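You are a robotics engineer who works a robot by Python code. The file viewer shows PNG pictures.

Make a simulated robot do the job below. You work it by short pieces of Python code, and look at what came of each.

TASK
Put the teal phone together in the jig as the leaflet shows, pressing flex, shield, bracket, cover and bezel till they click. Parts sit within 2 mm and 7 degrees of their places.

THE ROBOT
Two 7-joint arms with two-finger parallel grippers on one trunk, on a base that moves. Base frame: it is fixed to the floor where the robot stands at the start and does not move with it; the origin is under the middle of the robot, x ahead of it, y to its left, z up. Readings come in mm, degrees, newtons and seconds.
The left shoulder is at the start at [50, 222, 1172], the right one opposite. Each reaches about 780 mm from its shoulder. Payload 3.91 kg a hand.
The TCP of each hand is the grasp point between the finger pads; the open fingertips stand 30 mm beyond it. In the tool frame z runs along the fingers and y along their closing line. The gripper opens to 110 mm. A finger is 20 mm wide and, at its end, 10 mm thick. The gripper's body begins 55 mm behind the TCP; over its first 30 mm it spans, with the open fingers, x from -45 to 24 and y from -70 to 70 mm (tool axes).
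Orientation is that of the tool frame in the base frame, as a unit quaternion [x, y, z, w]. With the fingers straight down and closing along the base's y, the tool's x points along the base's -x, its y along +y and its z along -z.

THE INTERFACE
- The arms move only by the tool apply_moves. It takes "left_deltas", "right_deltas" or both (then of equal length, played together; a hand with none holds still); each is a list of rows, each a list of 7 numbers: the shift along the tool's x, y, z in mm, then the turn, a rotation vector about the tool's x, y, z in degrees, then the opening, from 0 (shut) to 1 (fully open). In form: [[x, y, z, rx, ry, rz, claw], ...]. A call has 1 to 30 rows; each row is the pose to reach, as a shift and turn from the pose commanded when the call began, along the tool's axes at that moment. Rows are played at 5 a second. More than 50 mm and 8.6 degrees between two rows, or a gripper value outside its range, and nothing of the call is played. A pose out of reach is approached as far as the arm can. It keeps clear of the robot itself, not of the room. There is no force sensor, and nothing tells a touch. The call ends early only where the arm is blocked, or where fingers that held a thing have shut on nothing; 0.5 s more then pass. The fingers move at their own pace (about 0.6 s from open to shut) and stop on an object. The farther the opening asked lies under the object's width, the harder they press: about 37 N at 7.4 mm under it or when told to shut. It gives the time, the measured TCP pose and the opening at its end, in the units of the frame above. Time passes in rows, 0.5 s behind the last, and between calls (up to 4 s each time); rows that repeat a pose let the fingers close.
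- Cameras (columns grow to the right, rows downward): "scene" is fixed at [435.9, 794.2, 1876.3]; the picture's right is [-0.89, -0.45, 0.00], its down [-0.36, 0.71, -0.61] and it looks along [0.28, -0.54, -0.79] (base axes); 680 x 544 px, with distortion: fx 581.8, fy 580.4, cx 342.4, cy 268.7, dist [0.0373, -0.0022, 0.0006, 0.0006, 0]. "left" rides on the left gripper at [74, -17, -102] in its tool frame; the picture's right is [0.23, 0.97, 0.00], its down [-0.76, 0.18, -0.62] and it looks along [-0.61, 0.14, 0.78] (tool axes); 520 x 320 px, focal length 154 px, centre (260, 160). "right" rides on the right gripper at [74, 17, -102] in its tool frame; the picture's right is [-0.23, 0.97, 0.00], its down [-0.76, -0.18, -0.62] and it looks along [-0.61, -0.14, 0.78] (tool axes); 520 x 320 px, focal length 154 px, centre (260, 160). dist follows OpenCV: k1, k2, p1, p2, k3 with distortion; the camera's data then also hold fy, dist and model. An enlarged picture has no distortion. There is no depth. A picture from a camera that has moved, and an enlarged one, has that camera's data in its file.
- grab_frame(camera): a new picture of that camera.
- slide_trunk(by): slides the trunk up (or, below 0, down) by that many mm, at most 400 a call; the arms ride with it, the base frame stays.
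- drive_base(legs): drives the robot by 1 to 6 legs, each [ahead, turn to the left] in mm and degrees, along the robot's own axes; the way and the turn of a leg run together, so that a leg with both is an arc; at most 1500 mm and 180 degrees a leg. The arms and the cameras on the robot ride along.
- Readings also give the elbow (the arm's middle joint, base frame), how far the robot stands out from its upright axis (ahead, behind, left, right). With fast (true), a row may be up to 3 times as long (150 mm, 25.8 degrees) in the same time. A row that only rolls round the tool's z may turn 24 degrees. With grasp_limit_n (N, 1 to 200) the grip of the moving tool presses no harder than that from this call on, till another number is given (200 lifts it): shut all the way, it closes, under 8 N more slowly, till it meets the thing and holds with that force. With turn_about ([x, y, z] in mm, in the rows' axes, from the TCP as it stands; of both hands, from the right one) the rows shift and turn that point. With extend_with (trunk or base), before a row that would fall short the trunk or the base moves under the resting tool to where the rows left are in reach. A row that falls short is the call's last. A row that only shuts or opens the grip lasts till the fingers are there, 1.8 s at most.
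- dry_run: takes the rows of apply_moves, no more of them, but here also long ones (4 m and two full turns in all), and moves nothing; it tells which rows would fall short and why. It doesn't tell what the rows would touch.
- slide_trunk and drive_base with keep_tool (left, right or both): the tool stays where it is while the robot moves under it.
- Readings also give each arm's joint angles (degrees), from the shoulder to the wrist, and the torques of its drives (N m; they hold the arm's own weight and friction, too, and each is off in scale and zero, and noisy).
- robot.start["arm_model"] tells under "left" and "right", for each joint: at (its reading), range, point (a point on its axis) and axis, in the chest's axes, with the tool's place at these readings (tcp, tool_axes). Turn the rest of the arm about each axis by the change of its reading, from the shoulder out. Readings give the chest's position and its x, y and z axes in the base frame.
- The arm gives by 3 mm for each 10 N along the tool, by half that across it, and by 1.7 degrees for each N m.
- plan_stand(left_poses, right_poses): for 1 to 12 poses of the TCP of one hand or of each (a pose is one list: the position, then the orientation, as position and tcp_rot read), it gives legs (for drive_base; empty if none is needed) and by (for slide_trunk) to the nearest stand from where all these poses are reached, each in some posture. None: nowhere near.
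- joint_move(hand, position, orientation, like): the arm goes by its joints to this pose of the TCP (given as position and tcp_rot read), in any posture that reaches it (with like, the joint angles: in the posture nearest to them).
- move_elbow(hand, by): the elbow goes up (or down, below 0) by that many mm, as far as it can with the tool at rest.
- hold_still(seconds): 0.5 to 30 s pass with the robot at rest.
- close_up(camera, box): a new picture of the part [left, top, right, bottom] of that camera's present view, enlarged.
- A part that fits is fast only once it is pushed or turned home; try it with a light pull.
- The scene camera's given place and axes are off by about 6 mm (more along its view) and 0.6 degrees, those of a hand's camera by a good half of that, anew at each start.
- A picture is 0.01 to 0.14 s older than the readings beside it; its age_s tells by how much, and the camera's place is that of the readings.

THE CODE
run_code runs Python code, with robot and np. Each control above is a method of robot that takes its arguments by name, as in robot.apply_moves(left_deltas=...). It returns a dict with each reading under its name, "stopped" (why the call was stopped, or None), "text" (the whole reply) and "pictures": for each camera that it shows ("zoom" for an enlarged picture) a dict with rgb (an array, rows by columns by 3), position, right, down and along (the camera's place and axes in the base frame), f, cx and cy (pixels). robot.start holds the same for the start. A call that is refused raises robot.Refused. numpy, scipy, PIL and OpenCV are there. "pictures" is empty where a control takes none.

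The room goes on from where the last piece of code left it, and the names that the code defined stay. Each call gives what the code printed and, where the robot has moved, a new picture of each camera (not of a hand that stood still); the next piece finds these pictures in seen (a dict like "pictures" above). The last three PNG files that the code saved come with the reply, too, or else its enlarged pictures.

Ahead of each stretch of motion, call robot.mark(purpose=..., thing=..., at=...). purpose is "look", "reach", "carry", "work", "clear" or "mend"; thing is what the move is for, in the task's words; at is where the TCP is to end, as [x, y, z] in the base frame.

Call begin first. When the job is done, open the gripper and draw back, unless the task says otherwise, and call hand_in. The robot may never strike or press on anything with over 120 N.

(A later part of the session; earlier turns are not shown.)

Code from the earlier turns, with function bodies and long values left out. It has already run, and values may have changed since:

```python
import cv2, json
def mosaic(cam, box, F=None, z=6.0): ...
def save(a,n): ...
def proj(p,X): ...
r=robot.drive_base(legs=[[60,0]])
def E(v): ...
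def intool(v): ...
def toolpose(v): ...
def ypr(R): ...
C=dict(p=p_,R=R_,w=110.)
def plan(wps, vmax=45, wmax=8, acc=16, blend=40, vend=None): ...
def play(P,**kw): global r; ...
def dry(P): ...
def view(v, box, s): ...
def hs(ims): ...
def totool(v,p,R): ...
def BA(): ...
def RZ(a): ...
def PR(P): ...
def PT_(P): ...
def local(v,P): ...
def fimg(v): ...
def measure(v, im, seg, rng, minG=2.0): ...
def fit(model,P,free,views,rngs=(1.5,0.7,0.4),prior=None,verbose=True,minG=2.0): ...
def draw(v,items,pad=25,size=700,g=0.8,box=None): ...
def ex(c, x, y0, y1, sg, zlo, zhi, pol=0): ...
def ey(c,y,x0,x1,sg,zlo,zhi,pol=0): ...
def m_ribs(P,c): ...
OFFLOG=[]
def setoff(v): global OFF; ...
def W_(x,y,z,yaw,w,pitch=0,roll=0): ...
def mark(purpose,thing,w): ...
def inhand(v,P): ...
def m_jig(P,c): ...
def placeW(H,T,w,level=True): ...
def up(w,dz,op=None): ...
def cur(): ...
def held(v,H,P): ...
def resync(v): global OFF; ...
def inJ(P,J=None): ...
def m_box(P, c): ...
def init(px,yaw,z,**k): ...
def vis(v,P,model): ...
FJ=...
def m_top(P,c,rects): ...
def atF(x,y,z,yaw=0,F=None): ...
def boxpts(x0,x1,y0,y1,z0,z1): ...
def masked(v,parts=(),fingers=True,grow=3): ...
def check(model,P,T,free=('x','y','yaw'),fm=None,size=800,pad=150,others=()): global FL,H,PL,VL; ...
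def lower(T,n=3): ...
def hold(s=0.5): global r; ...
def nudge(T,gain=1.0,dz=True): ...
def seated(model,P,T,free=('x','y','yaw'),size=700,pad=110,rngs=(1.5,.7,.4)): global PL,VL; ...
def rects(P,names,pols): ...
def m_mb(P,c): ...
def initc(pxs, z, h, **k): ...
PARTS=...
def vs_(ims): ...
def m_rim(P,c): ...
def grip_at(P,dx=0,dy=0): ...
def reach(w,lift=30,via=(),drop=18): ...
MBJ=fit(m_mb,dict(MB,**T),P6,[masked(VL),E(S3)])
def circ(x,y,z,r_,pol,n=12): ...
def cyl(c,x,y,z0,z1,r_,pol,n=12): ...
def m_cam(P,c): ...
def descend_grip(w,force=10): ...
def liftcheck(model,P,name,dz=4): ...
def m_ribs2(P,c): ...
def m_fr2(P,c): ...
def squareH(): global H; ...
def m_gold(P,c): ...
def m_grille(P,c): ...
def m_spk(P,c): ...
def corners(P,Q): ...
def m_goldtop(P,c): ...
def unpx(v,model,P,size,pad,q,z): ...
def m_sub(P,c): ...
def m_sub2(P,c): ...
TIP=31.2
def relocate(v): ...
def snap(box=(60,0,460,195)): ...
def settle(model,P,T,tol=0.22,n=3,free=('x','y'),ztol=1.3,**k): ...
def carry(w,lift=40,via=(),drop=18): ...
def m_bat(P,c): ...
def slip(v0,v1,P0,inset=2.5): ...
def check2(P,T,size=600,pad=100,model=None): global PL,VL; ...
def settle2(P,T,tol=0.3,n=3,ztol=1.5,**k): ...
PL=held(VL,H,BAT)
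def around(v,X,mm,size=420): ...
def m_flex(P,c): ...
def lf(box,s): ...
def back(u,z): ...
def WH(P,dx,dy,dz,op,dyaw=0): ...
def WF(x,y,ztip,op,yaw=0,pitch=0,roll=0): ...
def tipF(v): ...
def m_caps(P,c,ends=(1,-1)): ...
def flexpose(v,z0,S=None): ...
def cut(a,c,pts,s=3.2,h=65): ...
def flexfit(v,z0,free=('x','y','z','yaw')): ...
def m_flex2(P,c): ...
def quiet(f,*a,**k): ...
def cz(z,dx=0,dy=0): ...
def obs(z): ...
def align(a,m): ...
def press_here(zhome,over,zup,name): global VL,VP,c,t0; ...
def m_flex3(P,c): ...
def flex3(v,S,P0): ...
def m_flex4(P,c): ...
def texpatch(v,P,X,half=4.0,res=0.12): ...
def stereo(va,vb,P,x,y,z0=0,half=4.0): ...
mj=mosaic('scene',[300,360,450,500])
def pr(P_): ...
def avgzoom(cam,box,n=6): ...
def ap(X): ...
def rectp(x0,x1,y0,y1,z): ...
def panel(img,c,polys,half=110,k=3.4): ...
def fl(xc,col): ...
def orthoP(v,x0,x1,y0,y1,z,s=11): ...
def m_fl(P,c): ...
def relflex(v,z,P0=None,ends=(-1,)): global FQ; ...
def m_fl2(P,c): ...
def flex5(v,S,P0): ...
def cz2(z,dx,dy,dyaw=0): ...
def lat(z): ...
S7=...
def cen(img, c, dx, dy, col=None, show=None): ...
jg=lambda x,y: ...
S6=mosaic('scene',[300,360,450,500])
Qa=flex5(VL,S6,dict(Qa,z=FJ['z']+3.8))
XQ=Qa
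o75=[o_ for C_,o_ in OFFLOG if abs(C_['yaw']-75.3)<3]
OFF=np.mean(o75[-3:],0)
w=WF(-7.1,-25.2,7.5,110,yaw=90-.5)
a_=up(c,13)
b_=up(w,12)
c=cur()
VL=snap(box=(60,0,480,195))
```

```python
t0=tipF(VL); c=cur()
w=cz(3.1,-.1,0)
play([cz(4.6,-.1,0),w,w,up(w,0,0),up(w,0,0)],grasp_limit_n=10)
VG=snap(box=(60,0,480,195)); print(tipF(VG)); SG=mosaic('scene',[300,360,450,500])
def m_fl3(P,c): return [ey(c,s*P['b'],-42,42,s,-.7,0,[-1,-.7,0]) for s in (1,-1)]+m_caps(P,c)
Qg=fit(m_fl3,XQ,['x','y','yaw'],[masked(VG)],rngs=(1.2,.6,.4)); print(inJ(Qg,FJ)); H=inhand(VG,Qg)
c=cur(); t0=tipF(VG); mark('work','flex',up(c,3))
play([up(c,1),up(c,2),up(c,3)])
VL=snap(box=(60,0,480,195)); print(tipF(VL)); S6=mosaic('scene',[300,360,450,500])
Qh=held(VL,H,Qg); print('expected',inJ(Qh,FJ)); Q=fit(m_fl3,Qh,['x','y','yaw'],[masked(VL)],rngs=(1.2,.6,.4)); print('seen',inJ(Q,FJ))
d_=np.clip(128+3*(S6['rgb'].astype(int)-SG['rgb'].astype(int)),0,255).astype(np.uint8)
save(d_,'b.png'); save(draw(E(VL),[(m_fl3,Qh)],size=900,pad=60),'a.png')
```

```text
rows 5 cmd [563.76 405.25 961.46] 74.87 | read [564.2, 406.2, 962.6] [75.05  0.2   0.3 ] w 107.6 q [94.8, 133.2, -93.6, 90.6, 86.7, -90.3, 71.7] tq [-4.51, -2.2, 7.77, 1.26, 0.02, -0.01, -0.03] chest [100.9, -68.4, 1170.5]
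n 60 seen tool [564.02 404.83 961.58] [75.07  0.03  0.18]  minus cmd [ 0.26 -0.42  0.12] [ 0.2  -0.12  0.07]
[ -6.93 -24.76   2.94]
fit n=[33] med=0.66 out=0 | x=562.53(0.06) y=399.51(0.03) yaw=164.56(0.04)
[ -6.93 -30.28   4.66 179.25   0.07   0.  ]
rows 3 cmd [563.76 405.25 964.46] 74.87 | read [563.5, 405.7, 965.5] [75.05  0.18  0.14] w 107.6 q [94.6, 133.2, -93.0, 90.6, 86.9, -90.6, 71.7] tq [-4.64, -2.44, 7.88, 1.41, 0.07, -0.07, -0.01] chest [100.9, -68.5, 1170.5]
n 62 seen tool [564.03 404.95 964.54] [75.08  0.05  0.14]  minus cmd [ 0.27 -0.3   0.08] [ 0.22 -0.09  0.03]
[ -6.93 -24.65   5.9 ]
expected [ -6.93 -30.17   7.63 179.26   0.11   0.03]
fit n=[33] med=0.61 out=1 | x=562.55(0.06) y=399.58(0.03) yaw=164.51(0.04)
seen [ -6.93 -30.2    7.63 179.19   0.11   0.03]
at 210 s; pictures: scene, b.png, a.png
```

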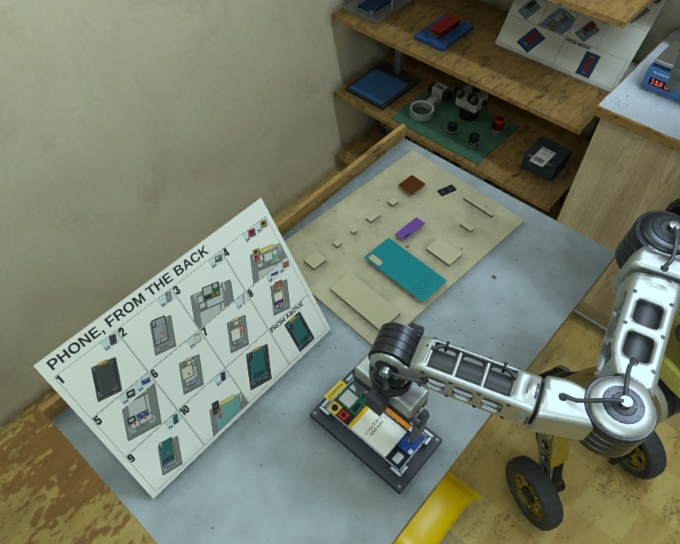

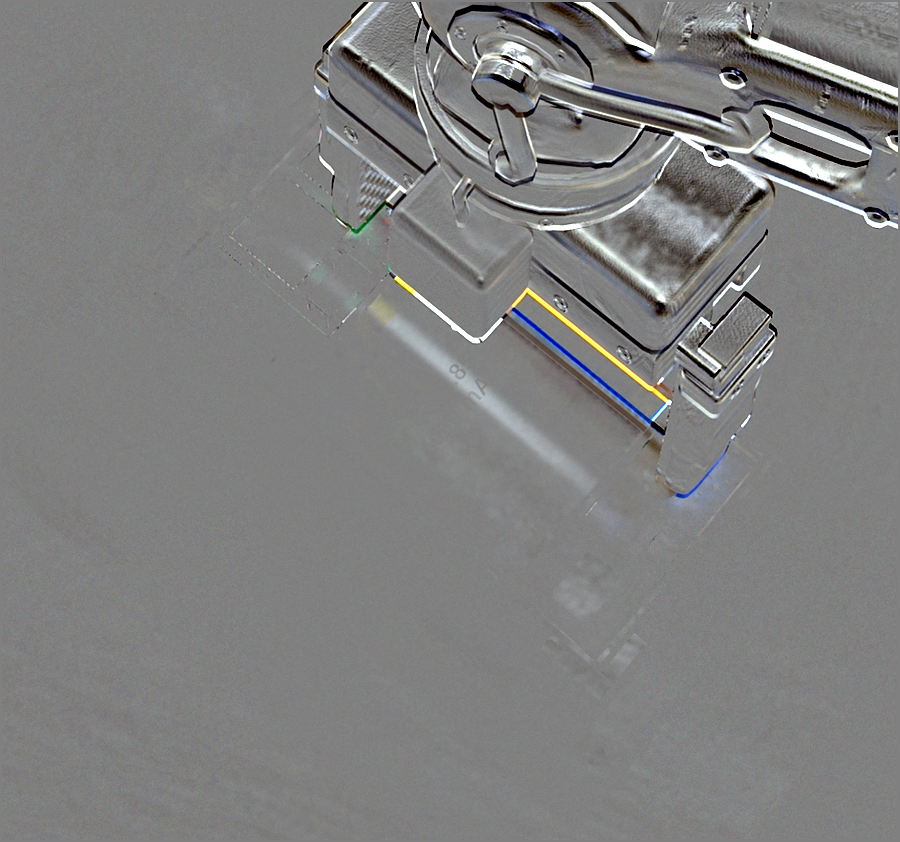

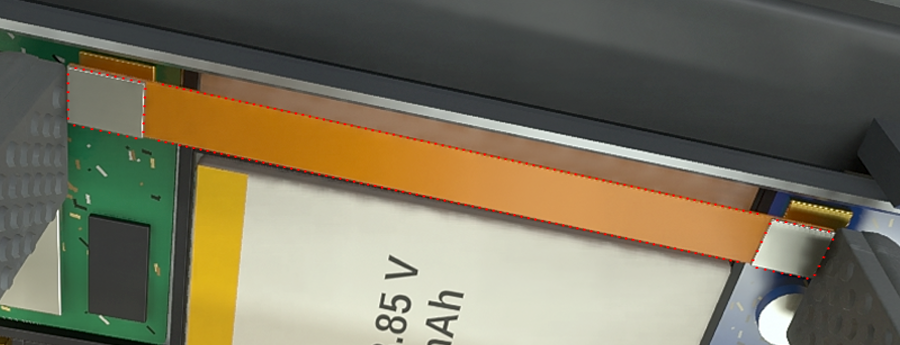

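```python
def dif(A,B,k=3): return np.clip(128+k*(A['rgb'].astype(int)-B['rgb'].astype(int)),0,255).astype(np.uint8)
S8=mosaic('scene',[300,360,450,500])
save(np.hstack([dif(S7,SG,2)[50:720,100:820],dif(S8,S6,4)[50:720,100:820]]),'a.png')
def shift(A,B,X,r=30):
    u=proj(E(A),PT_(atF(*X))).ravel().astype(int); f=lambda S: cv2.cvtColor(S['rgb'],cv2.COLOR_RGB2GRAY).astype(np.float32)[u[1]-r:u[1]+r,u[0]-r:u[0]+r]
    cc,M=cv2.findTransformECC(f(A),f(B),np.eye(2,3,dtype=np.float32),cv2.MOTION_TRANSLATION,(3,100,1e-6),None,1); return M[:,2]/3.45,round(cc,3)
for nm,X in [('main',(50,8,2)),('main2',(73,-10,2)),('sub',(-72,-2,2)),('batt',(26,30,4)),('label',(88,5,9)),('spk',(-66,22,4)),('red',(48,26,4))]:
    print(nm,'SG->S6',*shift(SG,S6,X),' SG->S7(70N)',*shift(SG,S7,X),' mj->SG',*shift(mj,SG,X))
print('px per mm z',(proj(E(SG),PT_(atF(50,0,1)))-proj(E(SG),PT_(atF(50,0,0))))/3.45)
```

```text
main SG->S6 [-0.02  0.02] 0.999  SG->S7(70N) [ 0.16 -0.07] 0.99  mj->SG [-0.27 -0.24] 0.996
main2 SG->S6 [-0.  0.] 1.0  SG->S7(70N) [ 0.22 -0.21] 0.98  mj->SG [-0.04 -0.32] 0.984
sub SG->S6 [ 0. -0.] 1.0  SG->S7(70N) [0.19 0.23] 0.946  mj->SG [-0.59 -0.3 ] 0.963
batt SG->S6 [-0.  0.] 1.0  SG->S7(70N) [0.1  0.02] 0.991  mj->SG [-0.19 -0.17] 0.998
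label SG->S6 [-0.  0.] 1.0  SG->S7(70N) [0.02 0.02] 0.995  mj->SG [-0.04 -0.03] 0.979
spk SG->S6 [-0.  0.] 0.999  SG->S7(70N) [0.04 0.03] 0.973  mj->SG [-0.19 -0.14] 0.976
red SG->S6 [0. 0.] 0.999  SG->S7(70N) [0.1  0.03] 0.99  mj->SG [-0.17 -0.16] 0.991
px per mm z [ 0.01 -0.42]
at 210 s; pictures: a.png
```

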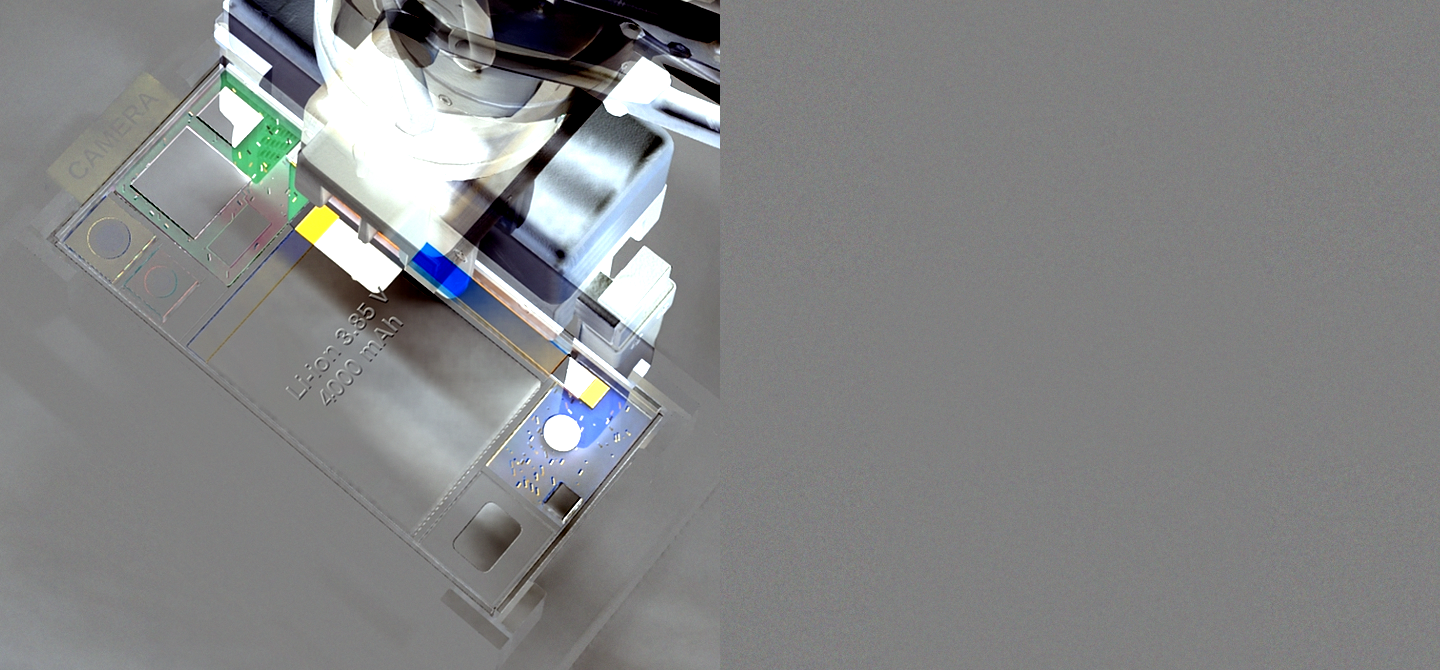

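```python
MB2=fit(m_mb,MBJ,['x','y','yaw'],[masked(VL)],rngs=(.8,.5,.3)); print('main',inJ(MB2,FJ))
FQ=fit(m_rim,FJ,['x','y','yaw'],[masked(VL)],rngs=(.8,.5,.3)); print('frame',inJ(FQ,FJ))
H=inhand(VL,Q)
o105=[o_ for C_,o_ in OFFLOG if abs(C_['yaw']+104.3)<3]; OFF=np.mean(o105[-5:],0); print(OFF)
TX=atF(-7.2,-30.5,10.2+TIP-H[0][2],yaw=.1); TX['near']=-105
w=placeW(H,TX,0); print(w, cur()); mark('mend','flex',w)
c=cur(); a_=up(c,50); a_[3]-=8; m_=(c+w)/2; m_[2]=c[2]+100; b_=up(w,45); b_[3]+=8
play(plan([a_,m_,b_,up(w,2)],blend=25,acc=8,vend=5))
check2(XQ,TX,model=m_fl3,size=900,pad=60); print(tipF(VL))
```

```text
fit n=[14] med=0.09 out=0 | x=628.42(0.03) y=401.80(0.03) yaw=-14.91(0.08)
main [ 56.23 -11.35   0.91  -0.23   0.13  -0.05]
fit n=[13] med=0.05 out=0 | x=577.11(0.09) y=426.71(0.03) yaw=-14.49(0.03)
frame [ 0.28 -0.27  0.    0.2   0.    0.  ]
[ 0.04 -0.06  0.03  0.05  0.   -0.15 -0.15]
[ 560.85  394.03  968.81 -104.06    0.      0.15    0.15] [563.76 405.25 964.46  74.87   0.     0.15   0.11]
rows 30 cmd [560.85 394.03 970.81] -104.06 | read [561.4, 395.3, 971.1] [-104.22    0.25    0.05] w 107.6 q [91.8, 134.1, -91.9, 94.1, 88.4, -89.3, -105.1] tq [-4.01, -1.26, 7.7, 0.85, 0.0, 0.0, -0.06] chest [100.9, -70.0, 1171.5]
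n 83 seen tool [561.74 394.63 971.  ] [-104.18    0.2    -0.04]  minus cmd [0.89 0.61 0.19] [-0.12  0.06 -0.19]
part - target [ 0.65  0.96  2.18 -0.17  0.29  0.18] | tips over floor 12.36
[ -6.48 -35.08  12.36]
at 217 s; pictures: scene, left, a.png
```

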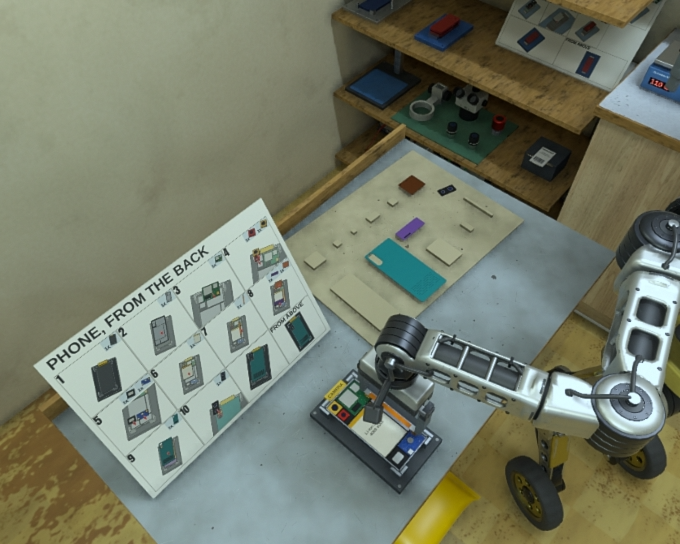

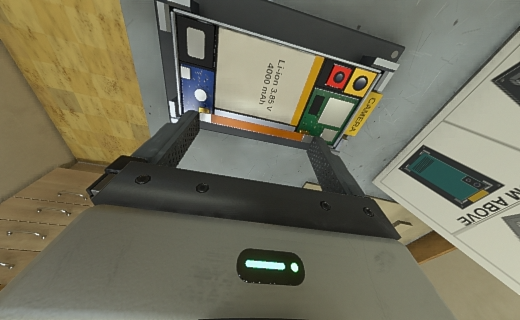

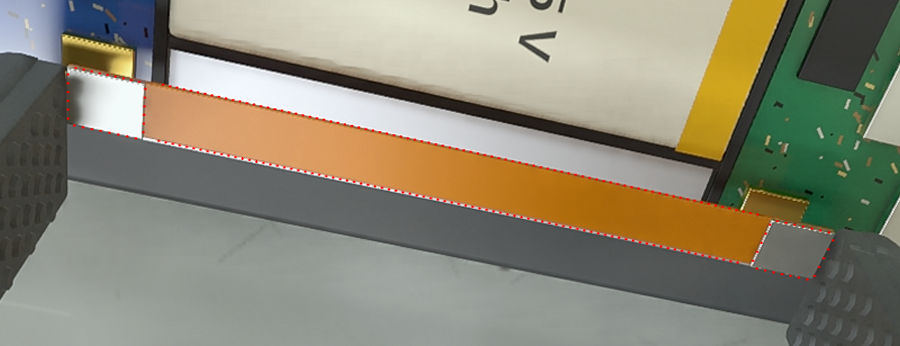

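```python
TX=atF(-6.95,-30.65,9.7+TIP-H[0][2],yaw=.05); TX['near']=-105
w,P=lower(TX); play(P); check2(XQ,TX,model=m_fl3,size=700,pad=60)
print(settle2(XQ,TX,tol=.3,n=2,model=m_fl3,size=700,pad=60))
```

```text
rows 3 cmd [560.18 393.05 968.13] -103.94 | read [561.5, 393.5, 969.2] [-104.22    0.32   -0.04] w 107.6 q [91.9, 134.3, -92.4, 94.6, 88.3, -88.9, -104.8] tq [-3.86, -1.07, 7.55, 1.27, -0.07, 0.06, 0.01] chest [100.9, -69.9, 1171.5]
n 80 seen tool [560.92 393.   968.35] [-104.15    0.17   -0.07]  minus cmd [ 0.74 -0.05  0.23] [-0.21  0.02 -0.22]
part - target [ 0.   -0.69  0.03 -0.09  0.32  0.14] | tips over floor 9.71
rows 2 cmd [560.36 393.72 968.13] -103.94 | read [560.4, 393.4, 969.3] [-104.22    0.25    0.05] w 107.6 q [91.9, 134.4, -92.4, 94.5, 88.4, -88.9, -104.9] tq [-4.44, -0.69, 7.84, 0.79, -0.01, -0.01, -0.04] chest [100.9, -69.9, 1171.5]
n 78 seen tool [560.51 393.76 968.18] [-104.15    0.16   -0.05]  minus cmd [0.16 0.04 0.06] [-0.21  0.01 -0.2 ]
part - target [-0.57 -0.07 -0.14 -0.1   0.3   0.13] | tips over floor 9.54
rows 2 cmd [560.93 393.64 968.13] -103.94 | read [561.5, 394.9, 968.8] [-104.13    0.34    0.12] w 107.6 q [91.9, 134.2, -92.4, 94.2, 88.4, -88.9, -105.0] tq [-4.54, -1.88, 7.76, 0.79, 0.01, -0.01, -0.05] chest [100.9, -69.9, 1171.5]
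n 81 seen tool [561.29 394.36 968.22] [-104.11    0.17   -0.05]  minus cmd [0.37 0.71 0.1 ] [-0.17  0.03 -0.2 ]
part - target [ 0.03  0.72 -0.1  -0.06  0.3   0.14] | tips over floor 9.58
False
at 219 s; pictures: scene, a.png
```

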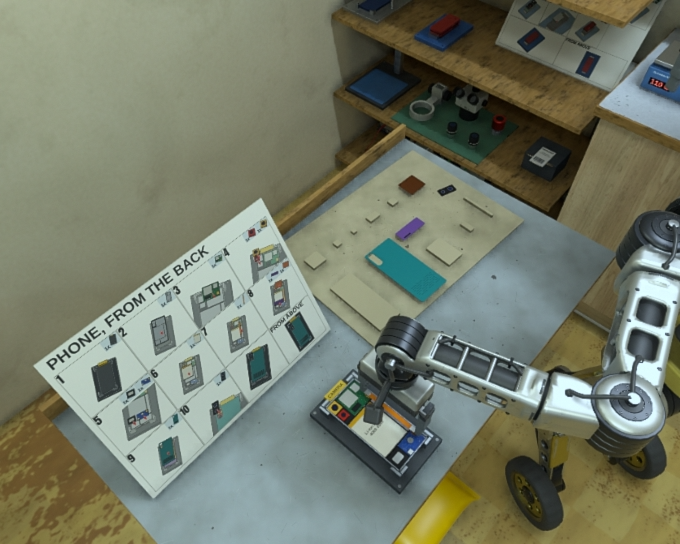

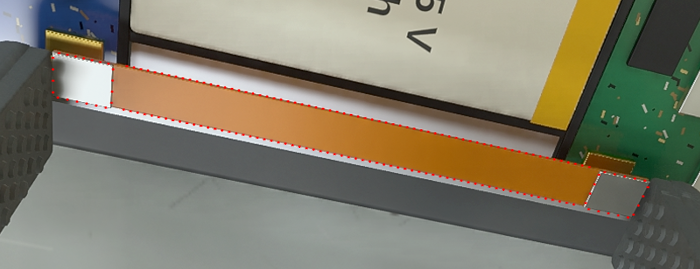

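```python
nudge(TX,.65,dz=False); check2(XQ,TX,model=m_fl3,size=700,pad=60)
e=inJ(PL,TX)
if np.hypot(e[0],e[1])<.7:
    c=cur(); mark('clear','flex',c); play([up(c,0,110),up(c,0,110)])
    VL=snap(box=(60,0,480,195)); S6=mosaic('scene',[300,360,450,500])
    Q=fit(m_fl3,dict(XQ,**atF(-6.95,-30.65,4.5)),['x','y','yaw'],[masked(VL)],rngs=(1.2,.6,.4)); print(inJ(Q,FJ))
    save(draw(E(VL),[(m_fl3,Q)],size=900,pad=60),'a.png'); save(draw(E(S6),[(m_fl3,Q)],size=700,pad=60),'b.png')
```

```text
rows 2 cmd [560.79 393.2  968.13] -103.94 | read [562.9, 394.1, 968.5] [-104.13    0.25    0.05] w 107.6 q [91.9, 134.1, -92.5, 94.3, 88.4, -88.9, -104.8] tq [-4.42, -1.8, 7.77, 1.11, -0.02, -0.01, -0.02] chest [100.9, -70.0, 1171.5]
n 82 seen tool [561.86 393.48 968.12] [-104.14    0.18   -0.06]  minus cmd [ 1.07  0.28 -0.01] [-0.2   0.03 -0.21]
part - target [ 0.79  0.01 -0.2  -0.09  0.31  0.15] | tips over floor 9.48
at 219 s; pictures: scene, a.png
```

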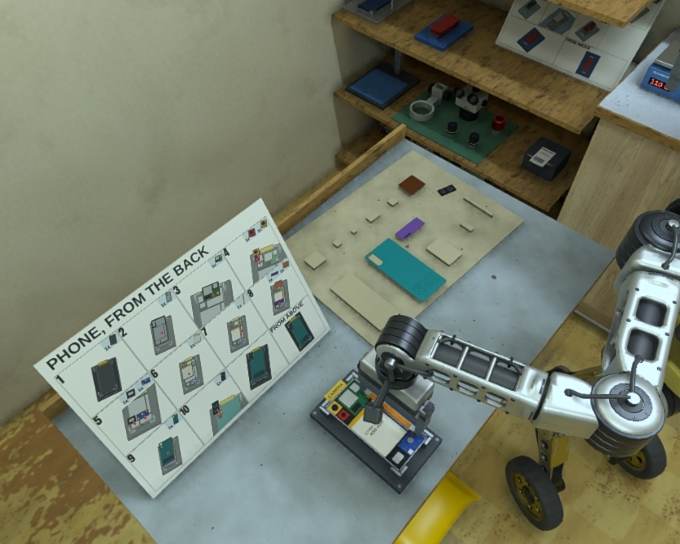

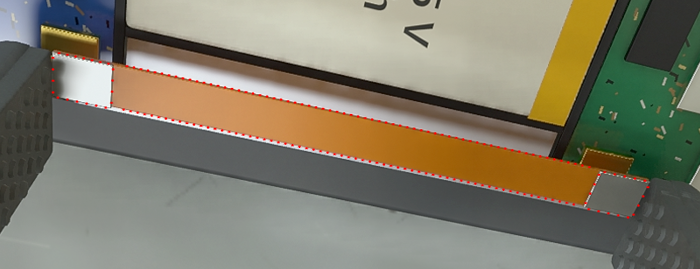

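```python
c=cur(); t0=tipF(VL); w=cz(t0[2],-.45,.15); mark('clear','flex',w); play([w,w,up(w,0,110),up(w,0,110)])
VL=snap(box=(60,0,480,195)); S6=mosaic('scene',[300,360,450,500]); print(tipF(VL)); setoff(VL)
Q=fit(m_fl3,dict(XQ,**atF(-6.95,-30.65,4.5)),['x','y','yaw'],[masked(VL)],rngs=(1.2,.6,.4)); print(inJ(Q,FJ))
save(draw(E(VL),[(m_fl3,Q)],size=900,pad=60),'a.png'); save(draw(E(S6),[(m_fl3,Q)],size=700,pad=60),'b.png')
```

```text
rows 4 cmd [560.39 393.46 968.13] -103.94 | read [559.8, 393.9, 969.2] [-104.13    0.25    0.05] w 107.6 q [91.8, 134.3, -92.5, 94.6, 88.4, -88.8, -104.8] tq [-4.4, -0.83, 7.8, 0.86, -0.01, -0.01, -0.03] chest [100.9, -70.0, 1171.5]
n 81 seen tool [560.96 392.94 968.16] [-104.15    0.18   -0.07]  minus cmd [ 0.57 -0.52  0.04] [-0.21  0.03 -0.22]
[ -6.82 -36.93   9.52]
fit n=[16] med=0.13 out=0 | x=561.30(0.05) y=398.61(0.02) yaw=-14.82(0.05)
[ -7.89 -31.46   4.5   -0.14   0.     0.  ]
at 220 s; pictures: scene, a.png, b.png
```

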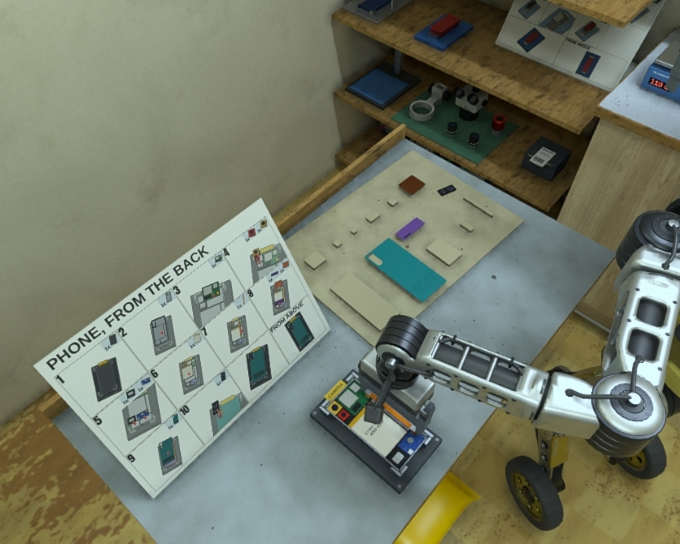

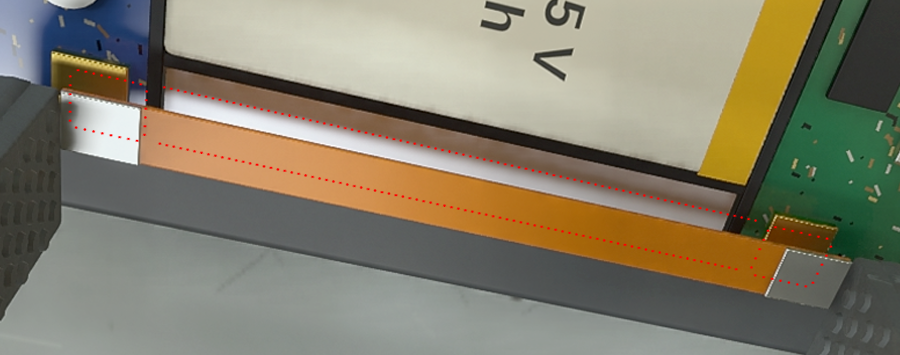

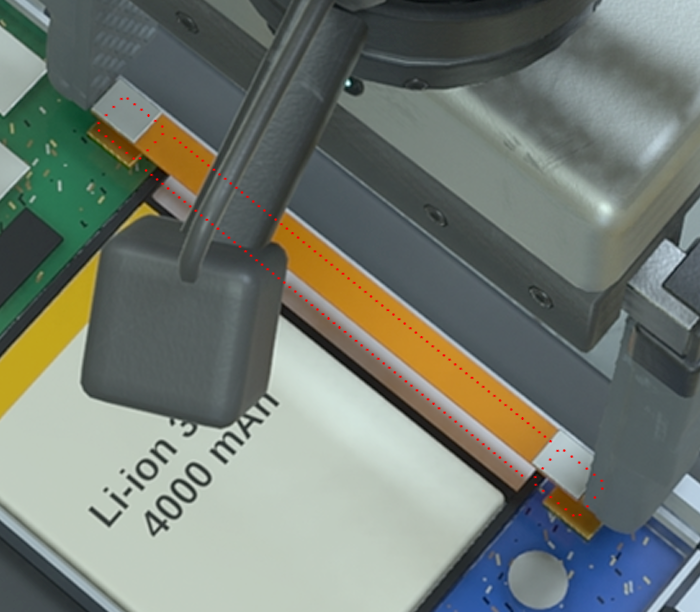

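```python
check2(XQ,TX,model=m_fl3,size=700,pad=60)
c=cur(); t0=tipF(VL); w=cz(t0[2],.2,.5); play([up(w,0,0),up(w,0,0),up(w,0,0),up(w,0,110),up(w,0,110)],grasp_limit_n=200)
VL=snap(box=(60,0,480,195)); S6=mosaic('scene',[300,360,450,500]); print(tipF(VL)); setoff(VL)
Q=fit(m_fl3,dict(XQ,**atF(-6.95,-30.65,4.5)),['x','y','yaw'],[masked(VL)],rngs=(1.2,.6,.4)); print(inJ(Q,FJ))
save(draw(E(VL),[(m_fl3,Q)],size=900,pad=60),'a.png'); save(draw(E(S6),[(m_fl3,Q)],size=700,pad=60),'b.png')
```

```text
n 81 seen tool [560.95 392.96 968.16] [-104.15    0.17   -0.06]  minus cmd [ 0.55 -0.5   0.03] [-0.21  0.03 -0.21]
part - target [ 0.05 -0.73 -0.17 -0.1   0.31  0.14] | tips over floor 9.52
rows 5 cmd [560.71 393.89 968.13] -103.94 | read [561.8, 394.8, 970.0] [-104.13    0.32   -0.04] w 110.0 q [91.8, 134.0, -92.5, 94.1, 88.4, -88.8, -104.9] tq [-4.27, -1.42, 7.86, 1.04, -0.02, 0.0, -0.03] chest [100.9, -70.0, 1171.5]
n 80 seen tool [562.19 393.9  968.16] [-104.11    0.19   -0.06]  minus cmd [1.48 0.01 0.03] [-0.17  0.05 -0.21]
[ -5.87 -35.68   9.52]
fit n=[36] med=0.51 out=0 | x=562.06(0.06) y=399.04(0.03) yaw=-14.03(0.04)
[ -7.26 -30.84   4.5    0.65   0.     0.  ]
at 221 s; pictures: scene, a.png, b.png
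```

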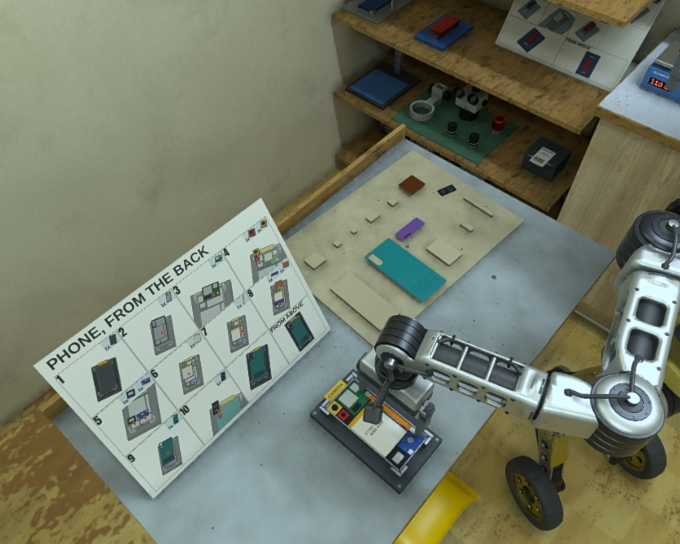

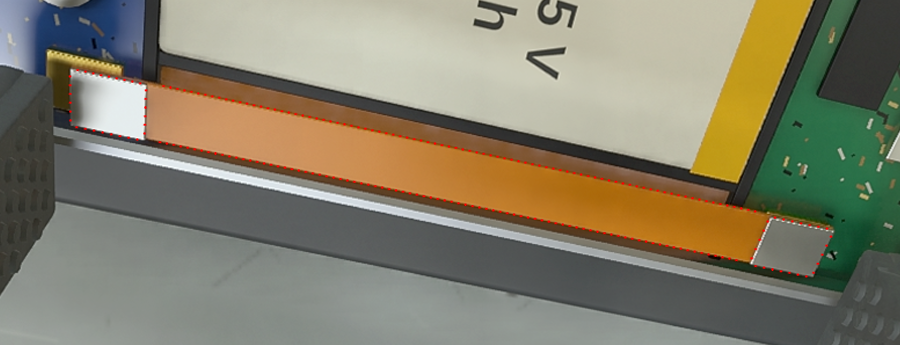

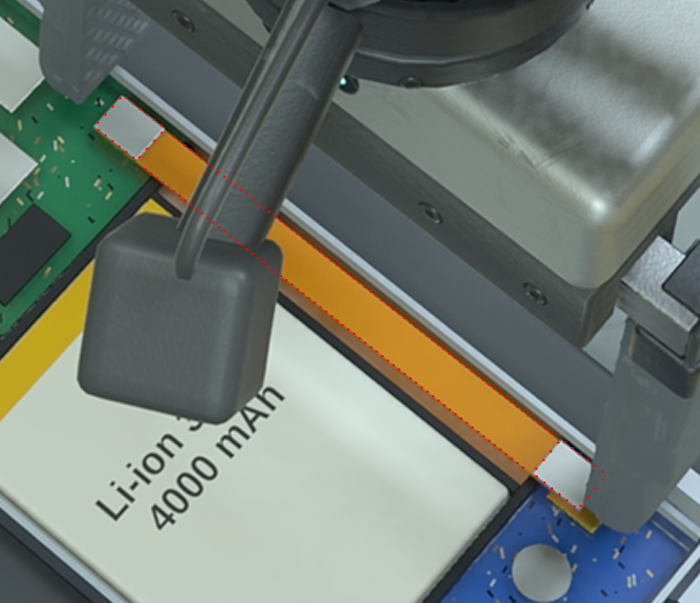

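```python
XQ=Q
def m_fl4(P,c):
    S=[ey(c,s*P['b'],-42,42,s,-.7,0,[-1,-.7,0]) for s in (1,-1)] if c[2]<500 else [ey(c,s*P['b'],-40,-10,s,-.7,0,[-1,-.7,0]) for s in (1,-1)]
    return S+[ex(c,e*(P['a']-P['l']),-3,3,-e,0,P['top'],[0,0,-1]) for e in ((1,-1) if c[2]<500 else (-1,))]
def fz(tag,z0):
    global VL,S6,Q
    VL=quiet(snap,box=(60,0,480,195)); S6=mosaic('scene',[300,360,450,500])
    Q=quiet(fit,m_fl4,dict(Q,z=FJ['z']+z0),['x','y','z','yaw'],[masked(VL),E(S6)],rngs=(1.2,.6,.4))
    print(tag,'tips',tipF(VL),'tq',r['left_joint torques'][2],'w',r['left_gripper_width'],'flex',inJ(Q,FJ)[:4])
fz('fresh',4.5)
OFF=np.array([0.2,0.4,0.1,-0.17,0,0.04,-0.2])
w=WF(-7.0,-25.0,6.3,91,yaw=-89.8); mark('reach','flex',w)
c=cur(); play([up((c+w)/2,1.5,91),up(w,1.5),w,w]); fz('above',4.5)
save(draw(E(S6),[(m_fl4,Q)],size=700,pad=160),'b.png')
```

```text
fresh tips [ -5.87 -35.67   9.51] tq 7.86 w 110.0 flex [ -7.26 -30.81   4.53   0.67]
rows 4 cmd [563.6  404.23 964.84] -104.31 | read [565.5, 404.6, 964.0] [-104.13    0.32   -0.04] w 91.2 q [92.0, 133.4, -93.2, 91.5, 88.4, -88.2, -106.9] tq [-3.93, -1.73, 7.63, 1.08, -0.1, 0.05, 0.0] chest [100.9, -70.0, 1171.5]
above tips [ -6.43 -25.54   5.6 ] tq 7.63 w 91.2 flex [ -7.46 -31.13   3.92   0.54]
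at 222 s; pictures: scene, left, b.png
```

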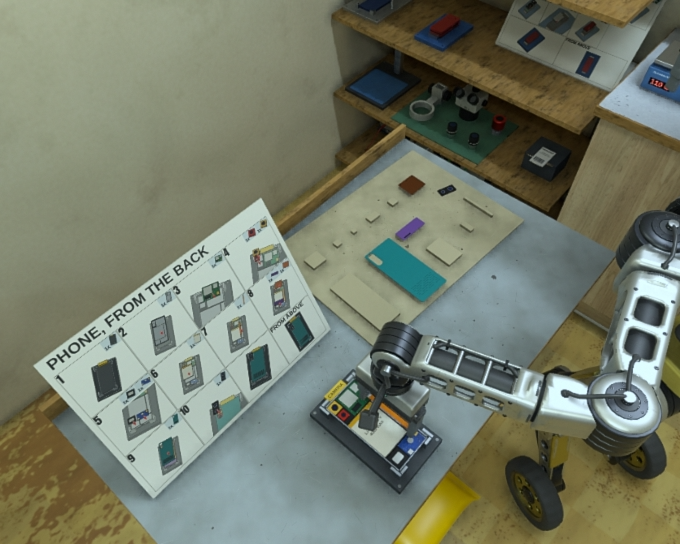

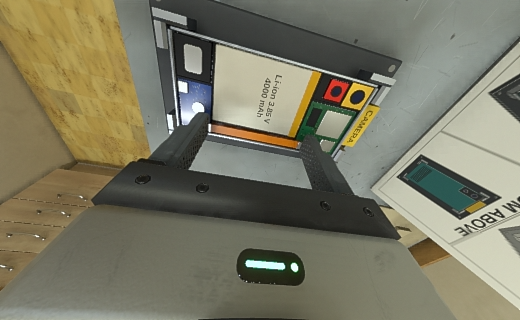

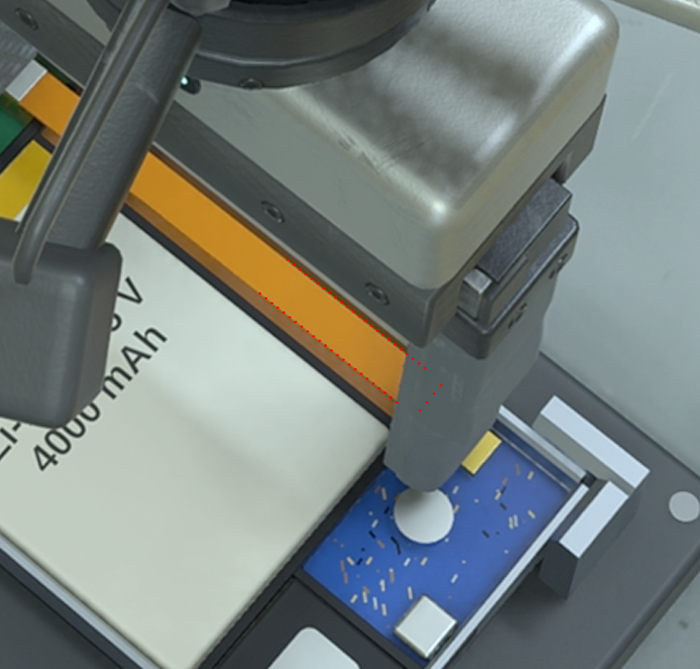

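```python
def m_fl4(P,c):
    if c[2]>500: return [ey(c,P['b'],-40,0,1,-.7,0,[-1,-.7,0])]
    return [ey(c,s*P['b'],-42,42,s,-.7,0,[-1,-.7,0]) for s in (1,-1)]+[ex(c,e*(P['a']-P['l']),-3,3,-e,0,P['top'],[0,0,-1]) for e in (1,-1)]
Q=fit(m_fl4,dict(XQ),['x','y','yaw'],[masked(VL)],rngs=(1.2,.6,.4)); print(inJ(Q,FJ))
ims=[]
for v_ in (VL,S6):
    im,rect=orthoP(v_,-72,56,-42,-18,4.5,13); rect(-7.26-53.75,-7.26+53.75,-34.74,-26.94,(0,255,255)); ims.append(im)
save(np.vstack(ims),'a.png'); VA0,SA0=VL,S6
```

```text
fit n=[26] med=0.59 out=0 | x=562.02(0.09) y=398.98(0.04) yaw=-13.97(0.09)
[ -7.29 -30.91   4.5    0.72   0.     0.  ]
at 222 s; pictures: a.png
```

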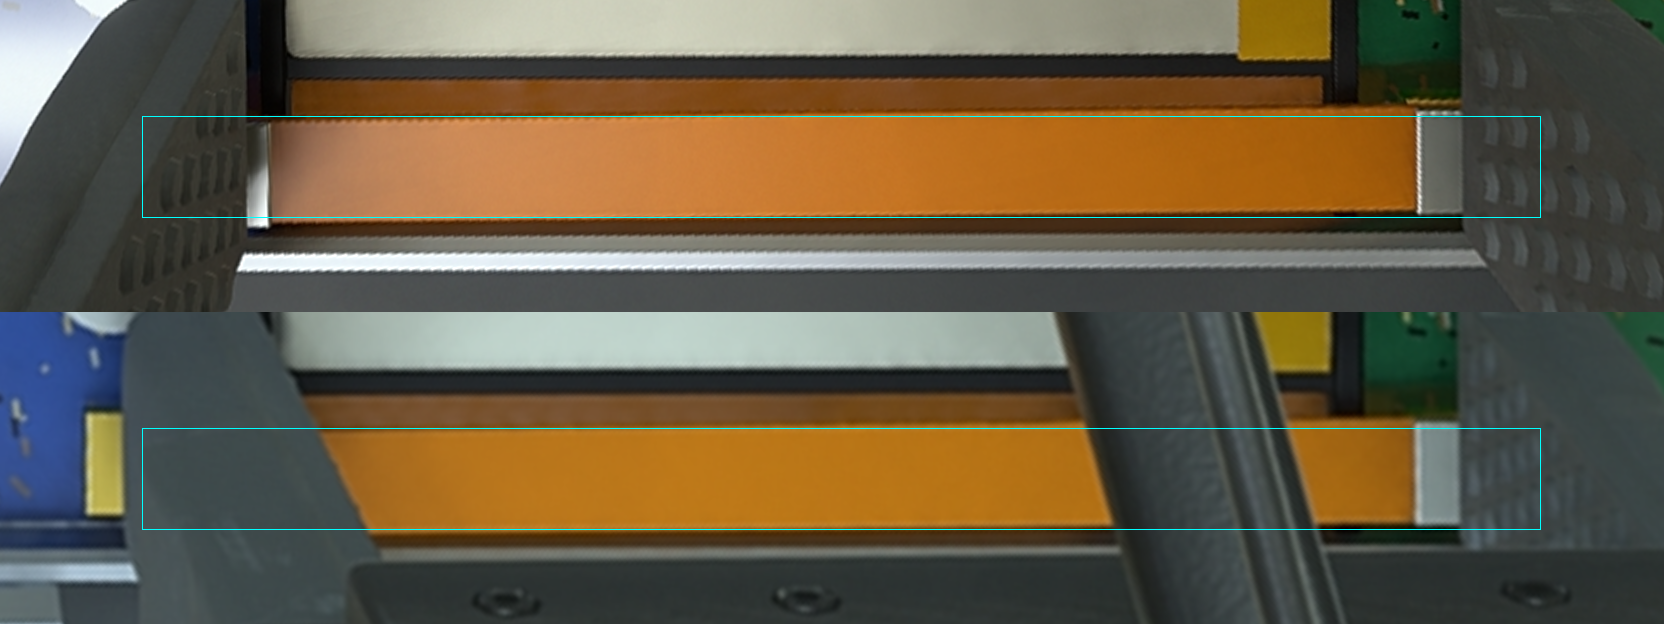

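```python
def m_fl4(P,c):
    if c[2]>500: return [ex(c,P['a']-P['l'],y0,y0+2,-1,0,P['top'],[0,0,-1]) for y0 in (-3,-1,1)]
    return [ey(c,-P['b'],-42,42,-1,-.7,0,[-1,-.7,0])]+[ex(c,e*(P['a']-P['l']),y0,y0+2,-e,0,P['top'],[0,0,-1]) for e in (1,-1) for y0 in (-3,-1,1)]
def fz(tag,z0):
    global VL,S6,Q
    VL=quiet(snap,box=(60,0,480,195)); S6=mosaic('scene',[300,360,450,500])
    Q=quiet(fit,m_fl4,dict(Q,z=FJ['z']+z0),['x','y','z','yaw'],[E(VL),E(S6)],rngs=(1.2,.6,.4))
    print(tag,'tips',tipF(VL),'cmdz',round(C['p'][2]-TIP-FJ['z'],2),'tq',r['left_joint torques'][2],'flex',inJ(Q,FJ)[:4])
fz('float',4.0)
c=cur(); t0=tipF(VL); mark('work','flex',cz(3.4))
quiet(play,[cz(4.8,0,.2),cz(4.1,0,.3)]); fz('half',3.6)
quiet(play,[cz(3.3,0,.3),cz(2.6,0,.3)]); fz('3N',3.2)
quiet(play,[cz(3.6,0,.3),cz(4.8,0,.3),cz(5.8,0,.3)]); fz('up',3.8)
save(draw(E(VL),[(m_fl3,Q)],size=700,pad=60),'a.png')
```

```text
float tips [ -6.44 -25.55   5.59] cmdz 6.2 tq 7.63 flex [ -7.3  -30.55   4.78   0.61]
half tips [ -6.73 -24.88   4.13] cmdz 4.71 tq 7.56 flex [ -7.68 -29.95   3.99   0.56]
3N tips [ -6.9  -24.79   3.63] cmdz 3.21 tq 7.03 flex [ -7.82 -29.88   3.49   0.63]
up tips [ -6.95 -24.9    5.73] cmdz 6.41 tq 8.12 flex [ -7.76 -30.     4.76   0.64]
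at 224 s; pictures: scene, a.png
```

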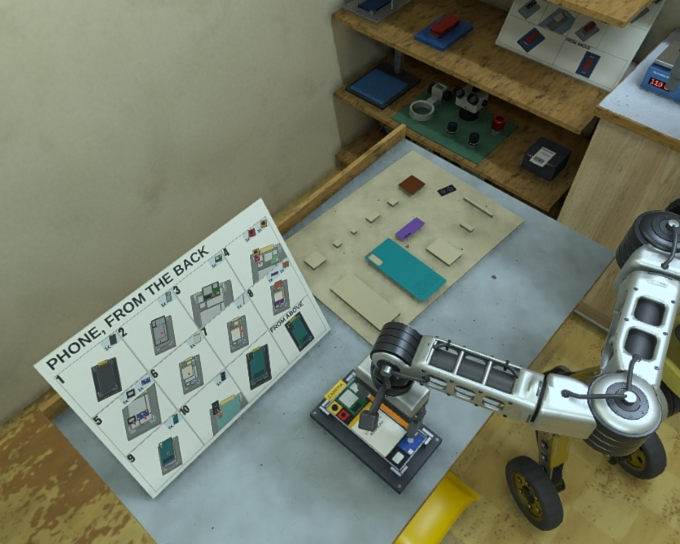

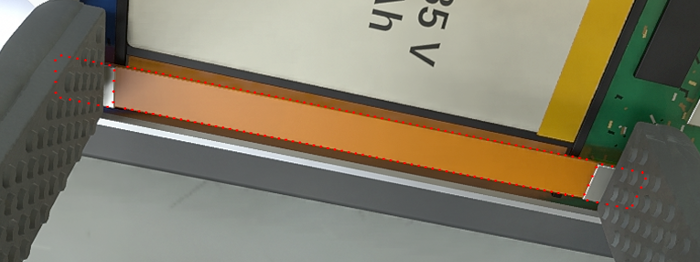

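```python
quiet(play,[cz(4.4,0,.3),cz(3.2,0,.3),cz(2.7,.3,.1),cz(2.7,.7,-.2)]); fz('slid',3.3)
save(draw(E(VL),[(m_fl3,Q)],size=500,pad=60),'a.png')
```

```text
slid tips [ -6.57 -25.38   3.63] cmdz 3.31 tq 7.14 flex [ -7.37 -30.38   3.55   0.62]
at 225 s; pictures: scene, a.png
```

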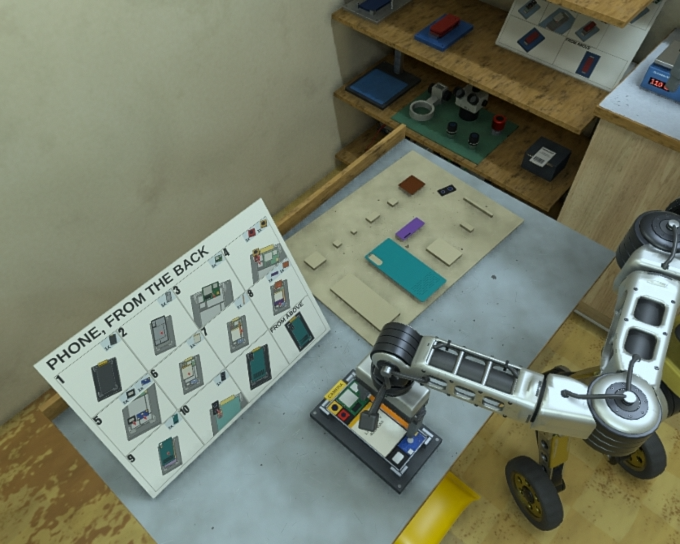

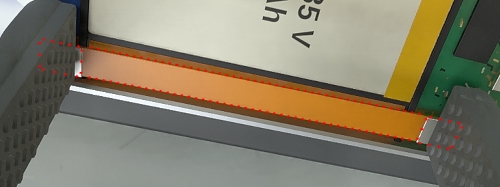

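```python
for F_ in (7,13,30):
    zb=3.0-F_*.3; n=max(1,int(round(F_/7)))
    pre=[] if F_==7 else [cz(3.6,.5,0),cz(2.6,.5,0)]
    quiet(play,pre+[cz(z,.6,-.1) for z in np.linspace(2.7,zb,n+1)[1:]]+[cz(zb,.6,-.1)]); fz('%dN'%F_,3.3)
    quiet(play,[cz(z,.5,0) for z in list(np.linspace(zb,2.8,n+1)[1:])+[3.9,5.0]]); fz('up',4.0)
    if inJ(Q,FJ)[2]<4.1: print('STAYED'); break
save(draw(E(VL),[(m_fl3,Q)],size=500,pad=60),'a.png')
```

```text
7N tips [ -6.45 -25.58   3.49] cmdz 1.51 tq 5.96 flex [ -7.26 -30.6    3.4    0.6 ]
up tips [ -5.84 -25.12   5.71] cmdz 5.61 tq 7.89 flex [ -7.18 -30.81   4.74   0.6 ]
13N tips [ -5.72 -25.17   3.38] cmdz -0.29 tq 4.39 flex [ -7.09 -30.85   3.29   0.61]
up tips [ -6.35 -24.54   5.43] cmdz 5.61 tq 8.05 flex [ -6.99 -30.85   4.74   0.57]
30N tips [ -6.42 -24.44   3.18] cmdz -5.39 tq -0.79 flex [ -6.98 -30.86   3.2    0.55]
up tips [ -5.94 -24.99   6.01] cmdz 5.61 tq 8.1 flex [ -6.89 -31.1    4.76   0.31]
at 232 s; pictures: scene, a.png
```

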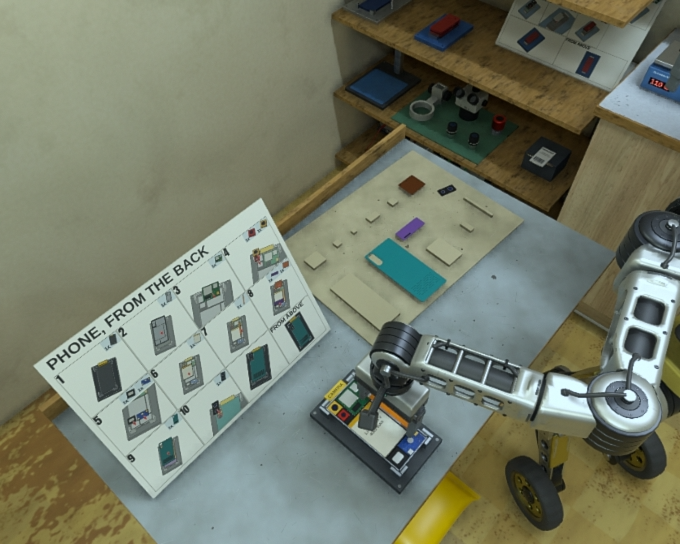

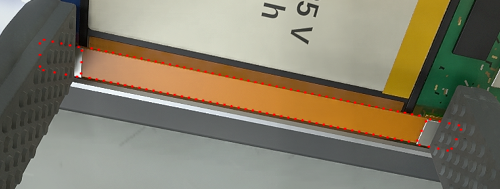

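```python
XQ=dict(Q); SHD=dict(PARTS['shd'])
near=[o_ for C_,o_ in OFFLOG if C_['p'][1]<150 and abs(C_['yaw']+20)<45]; print(np.array(near)[-8:])
OFF=np.mean(near,0); print(OFF)
g=grip_at(SHD,-3,0); w=W_(g[0],g[1],SHD['z']+43,SHD['yaw'],2*SHD['b']+8); mark('reach','shield',w)
reach(w,lift=35)
V23=snap(); setoff(V23)
SH=fit(m_box,dict(SHD,h=.8),['x','y','z','yaw','a','b'],[masked(V23)]+[E(mosaic('scene',[390,165,435,205]))],rngs=(1.5,.7,.4))
save(draw(E(V23),[(m_box,SH)],size=800,pad=80),'a.png')
```

```text
[[ 1.19 -1.97 -1.08  0.05  0.   -0.01 -0.01]
 [ 1.5  -0.36 -0.45 -0.06  0.    0.06 -0.18]
 [ 0.58  0.09  0.17  0.02  0.    0.18  0.08]
 [-0.21 -0.64 -0.33  0.15  0.   -0.1   0.02]
 [ 0.24 -0.21 -0.67 -0.08  0.   -0.19  0.06]]
[ 0.66 -0.62 -0.47  0.02  0.   -0.01 -0.01]
rows 19 cmd [ 745.58 -139.49  958.42] -18.56 | read [746.3, -137.8, 957.8] [-18.75   0.19   0.43] w 55.9 q [85.8, 47.1, -87.5, 66.0, 87.5, -88.7, 39.3] tq [12.16, -0.16, 6.91, 1.38, -0.05, 0.04, -0.02] chest [100.6, -70.1, 1172.6]
n 62 seen tool [ 745.9  -139.56  957.52] [-18.77   0.07   0.27]  minus cmd [ 0.33 -0.06 -0.9 ] [-0.21  0.05  0.26]
fit n=[39, 13] med=0.20 out=5 | x=749.56(0.07) y=-141.33(0.03) z=914.89(0.14) yaw=-18.53(0.07) a=22.05(0.03) b=24.47(0.04)
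at 236 s; pictures: scene, left, a.png
```

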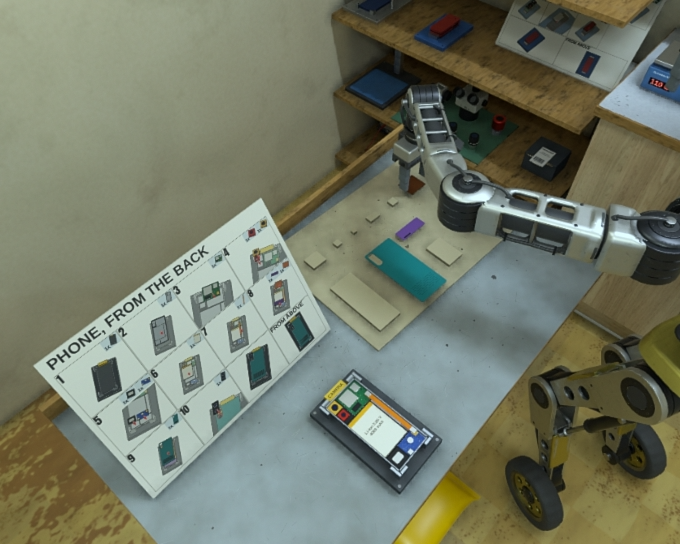

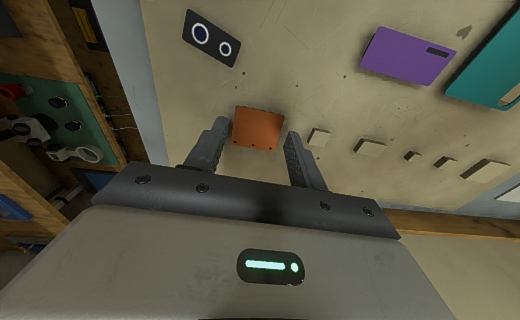

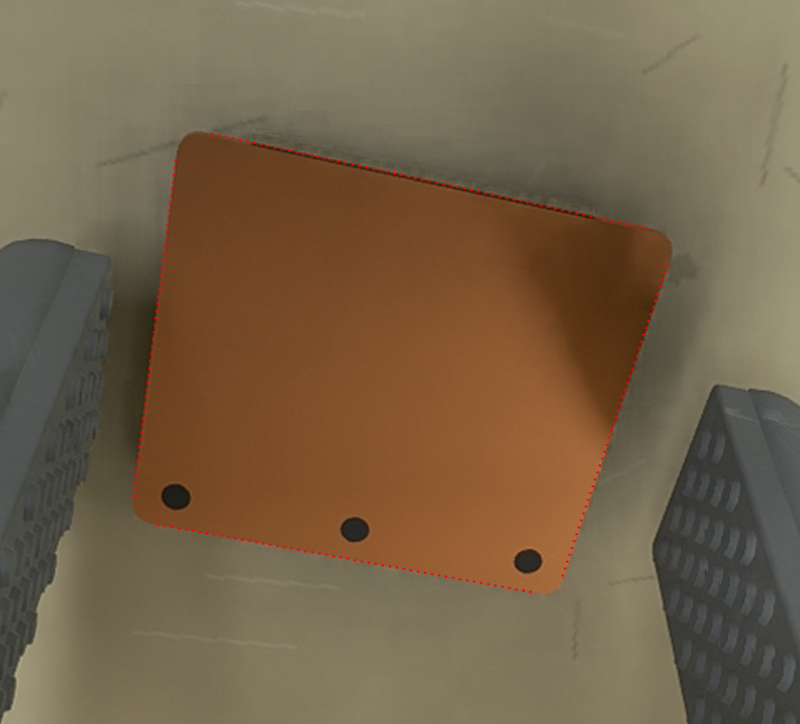

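```python
SJ0=mosaic('scene',[300,360,450,500])
g=grip_at(SH,-3,0); w=W_(g[0],g[1],912.7+TIP,SH['yaw'],C['w']); mark('reach','shield',w)
descend_grip(w,10)
V24=snap(); setoff(V24); P1=fit(m_box,SH,['x','y','yaw'],[masked(V24)],rngs=(1.5,.7,.4)); H=inhand(V24,P1); print(H[0],ypr(toolpose(V24)[1]))
save(draw(E(V24),[(m_box,P1)],size=700,pad=80),'a.png'); save(SJ0['rgb'],'b.png')
```

```text
rows 8 cmd [ 746.39 -140.32  944.8 ] -18.32 | read [746.2, -139.1, 944.1] [-18.3    0.08  -0.24] w 48.4 q [84.1, 47.1, -87.3, 65.7, 87.3, -86.8, 39.3] tq [12.02, 0.67, 6.94, 1.03, 0.03, -0.02, -0.04] chest [100.6, -70.1, 1172.6]
n 55 seen tool [ 746.34 -140.12  943.48] [-18.35  -0.03  -0.39]  minus cmd [-0.04  0.2  -1.32] [-0.03  0.02 -0.13]
fit n=[27] med=0.23 out=2 | x=749.43(0.03) y=-141.76(0.07) yaw=-17.75(0.09)
[-3.43 -0.39 28.59] [-18.35  -0.03  -0.39]
at 238 s; pictures: scene, left, a.png, b.png
```

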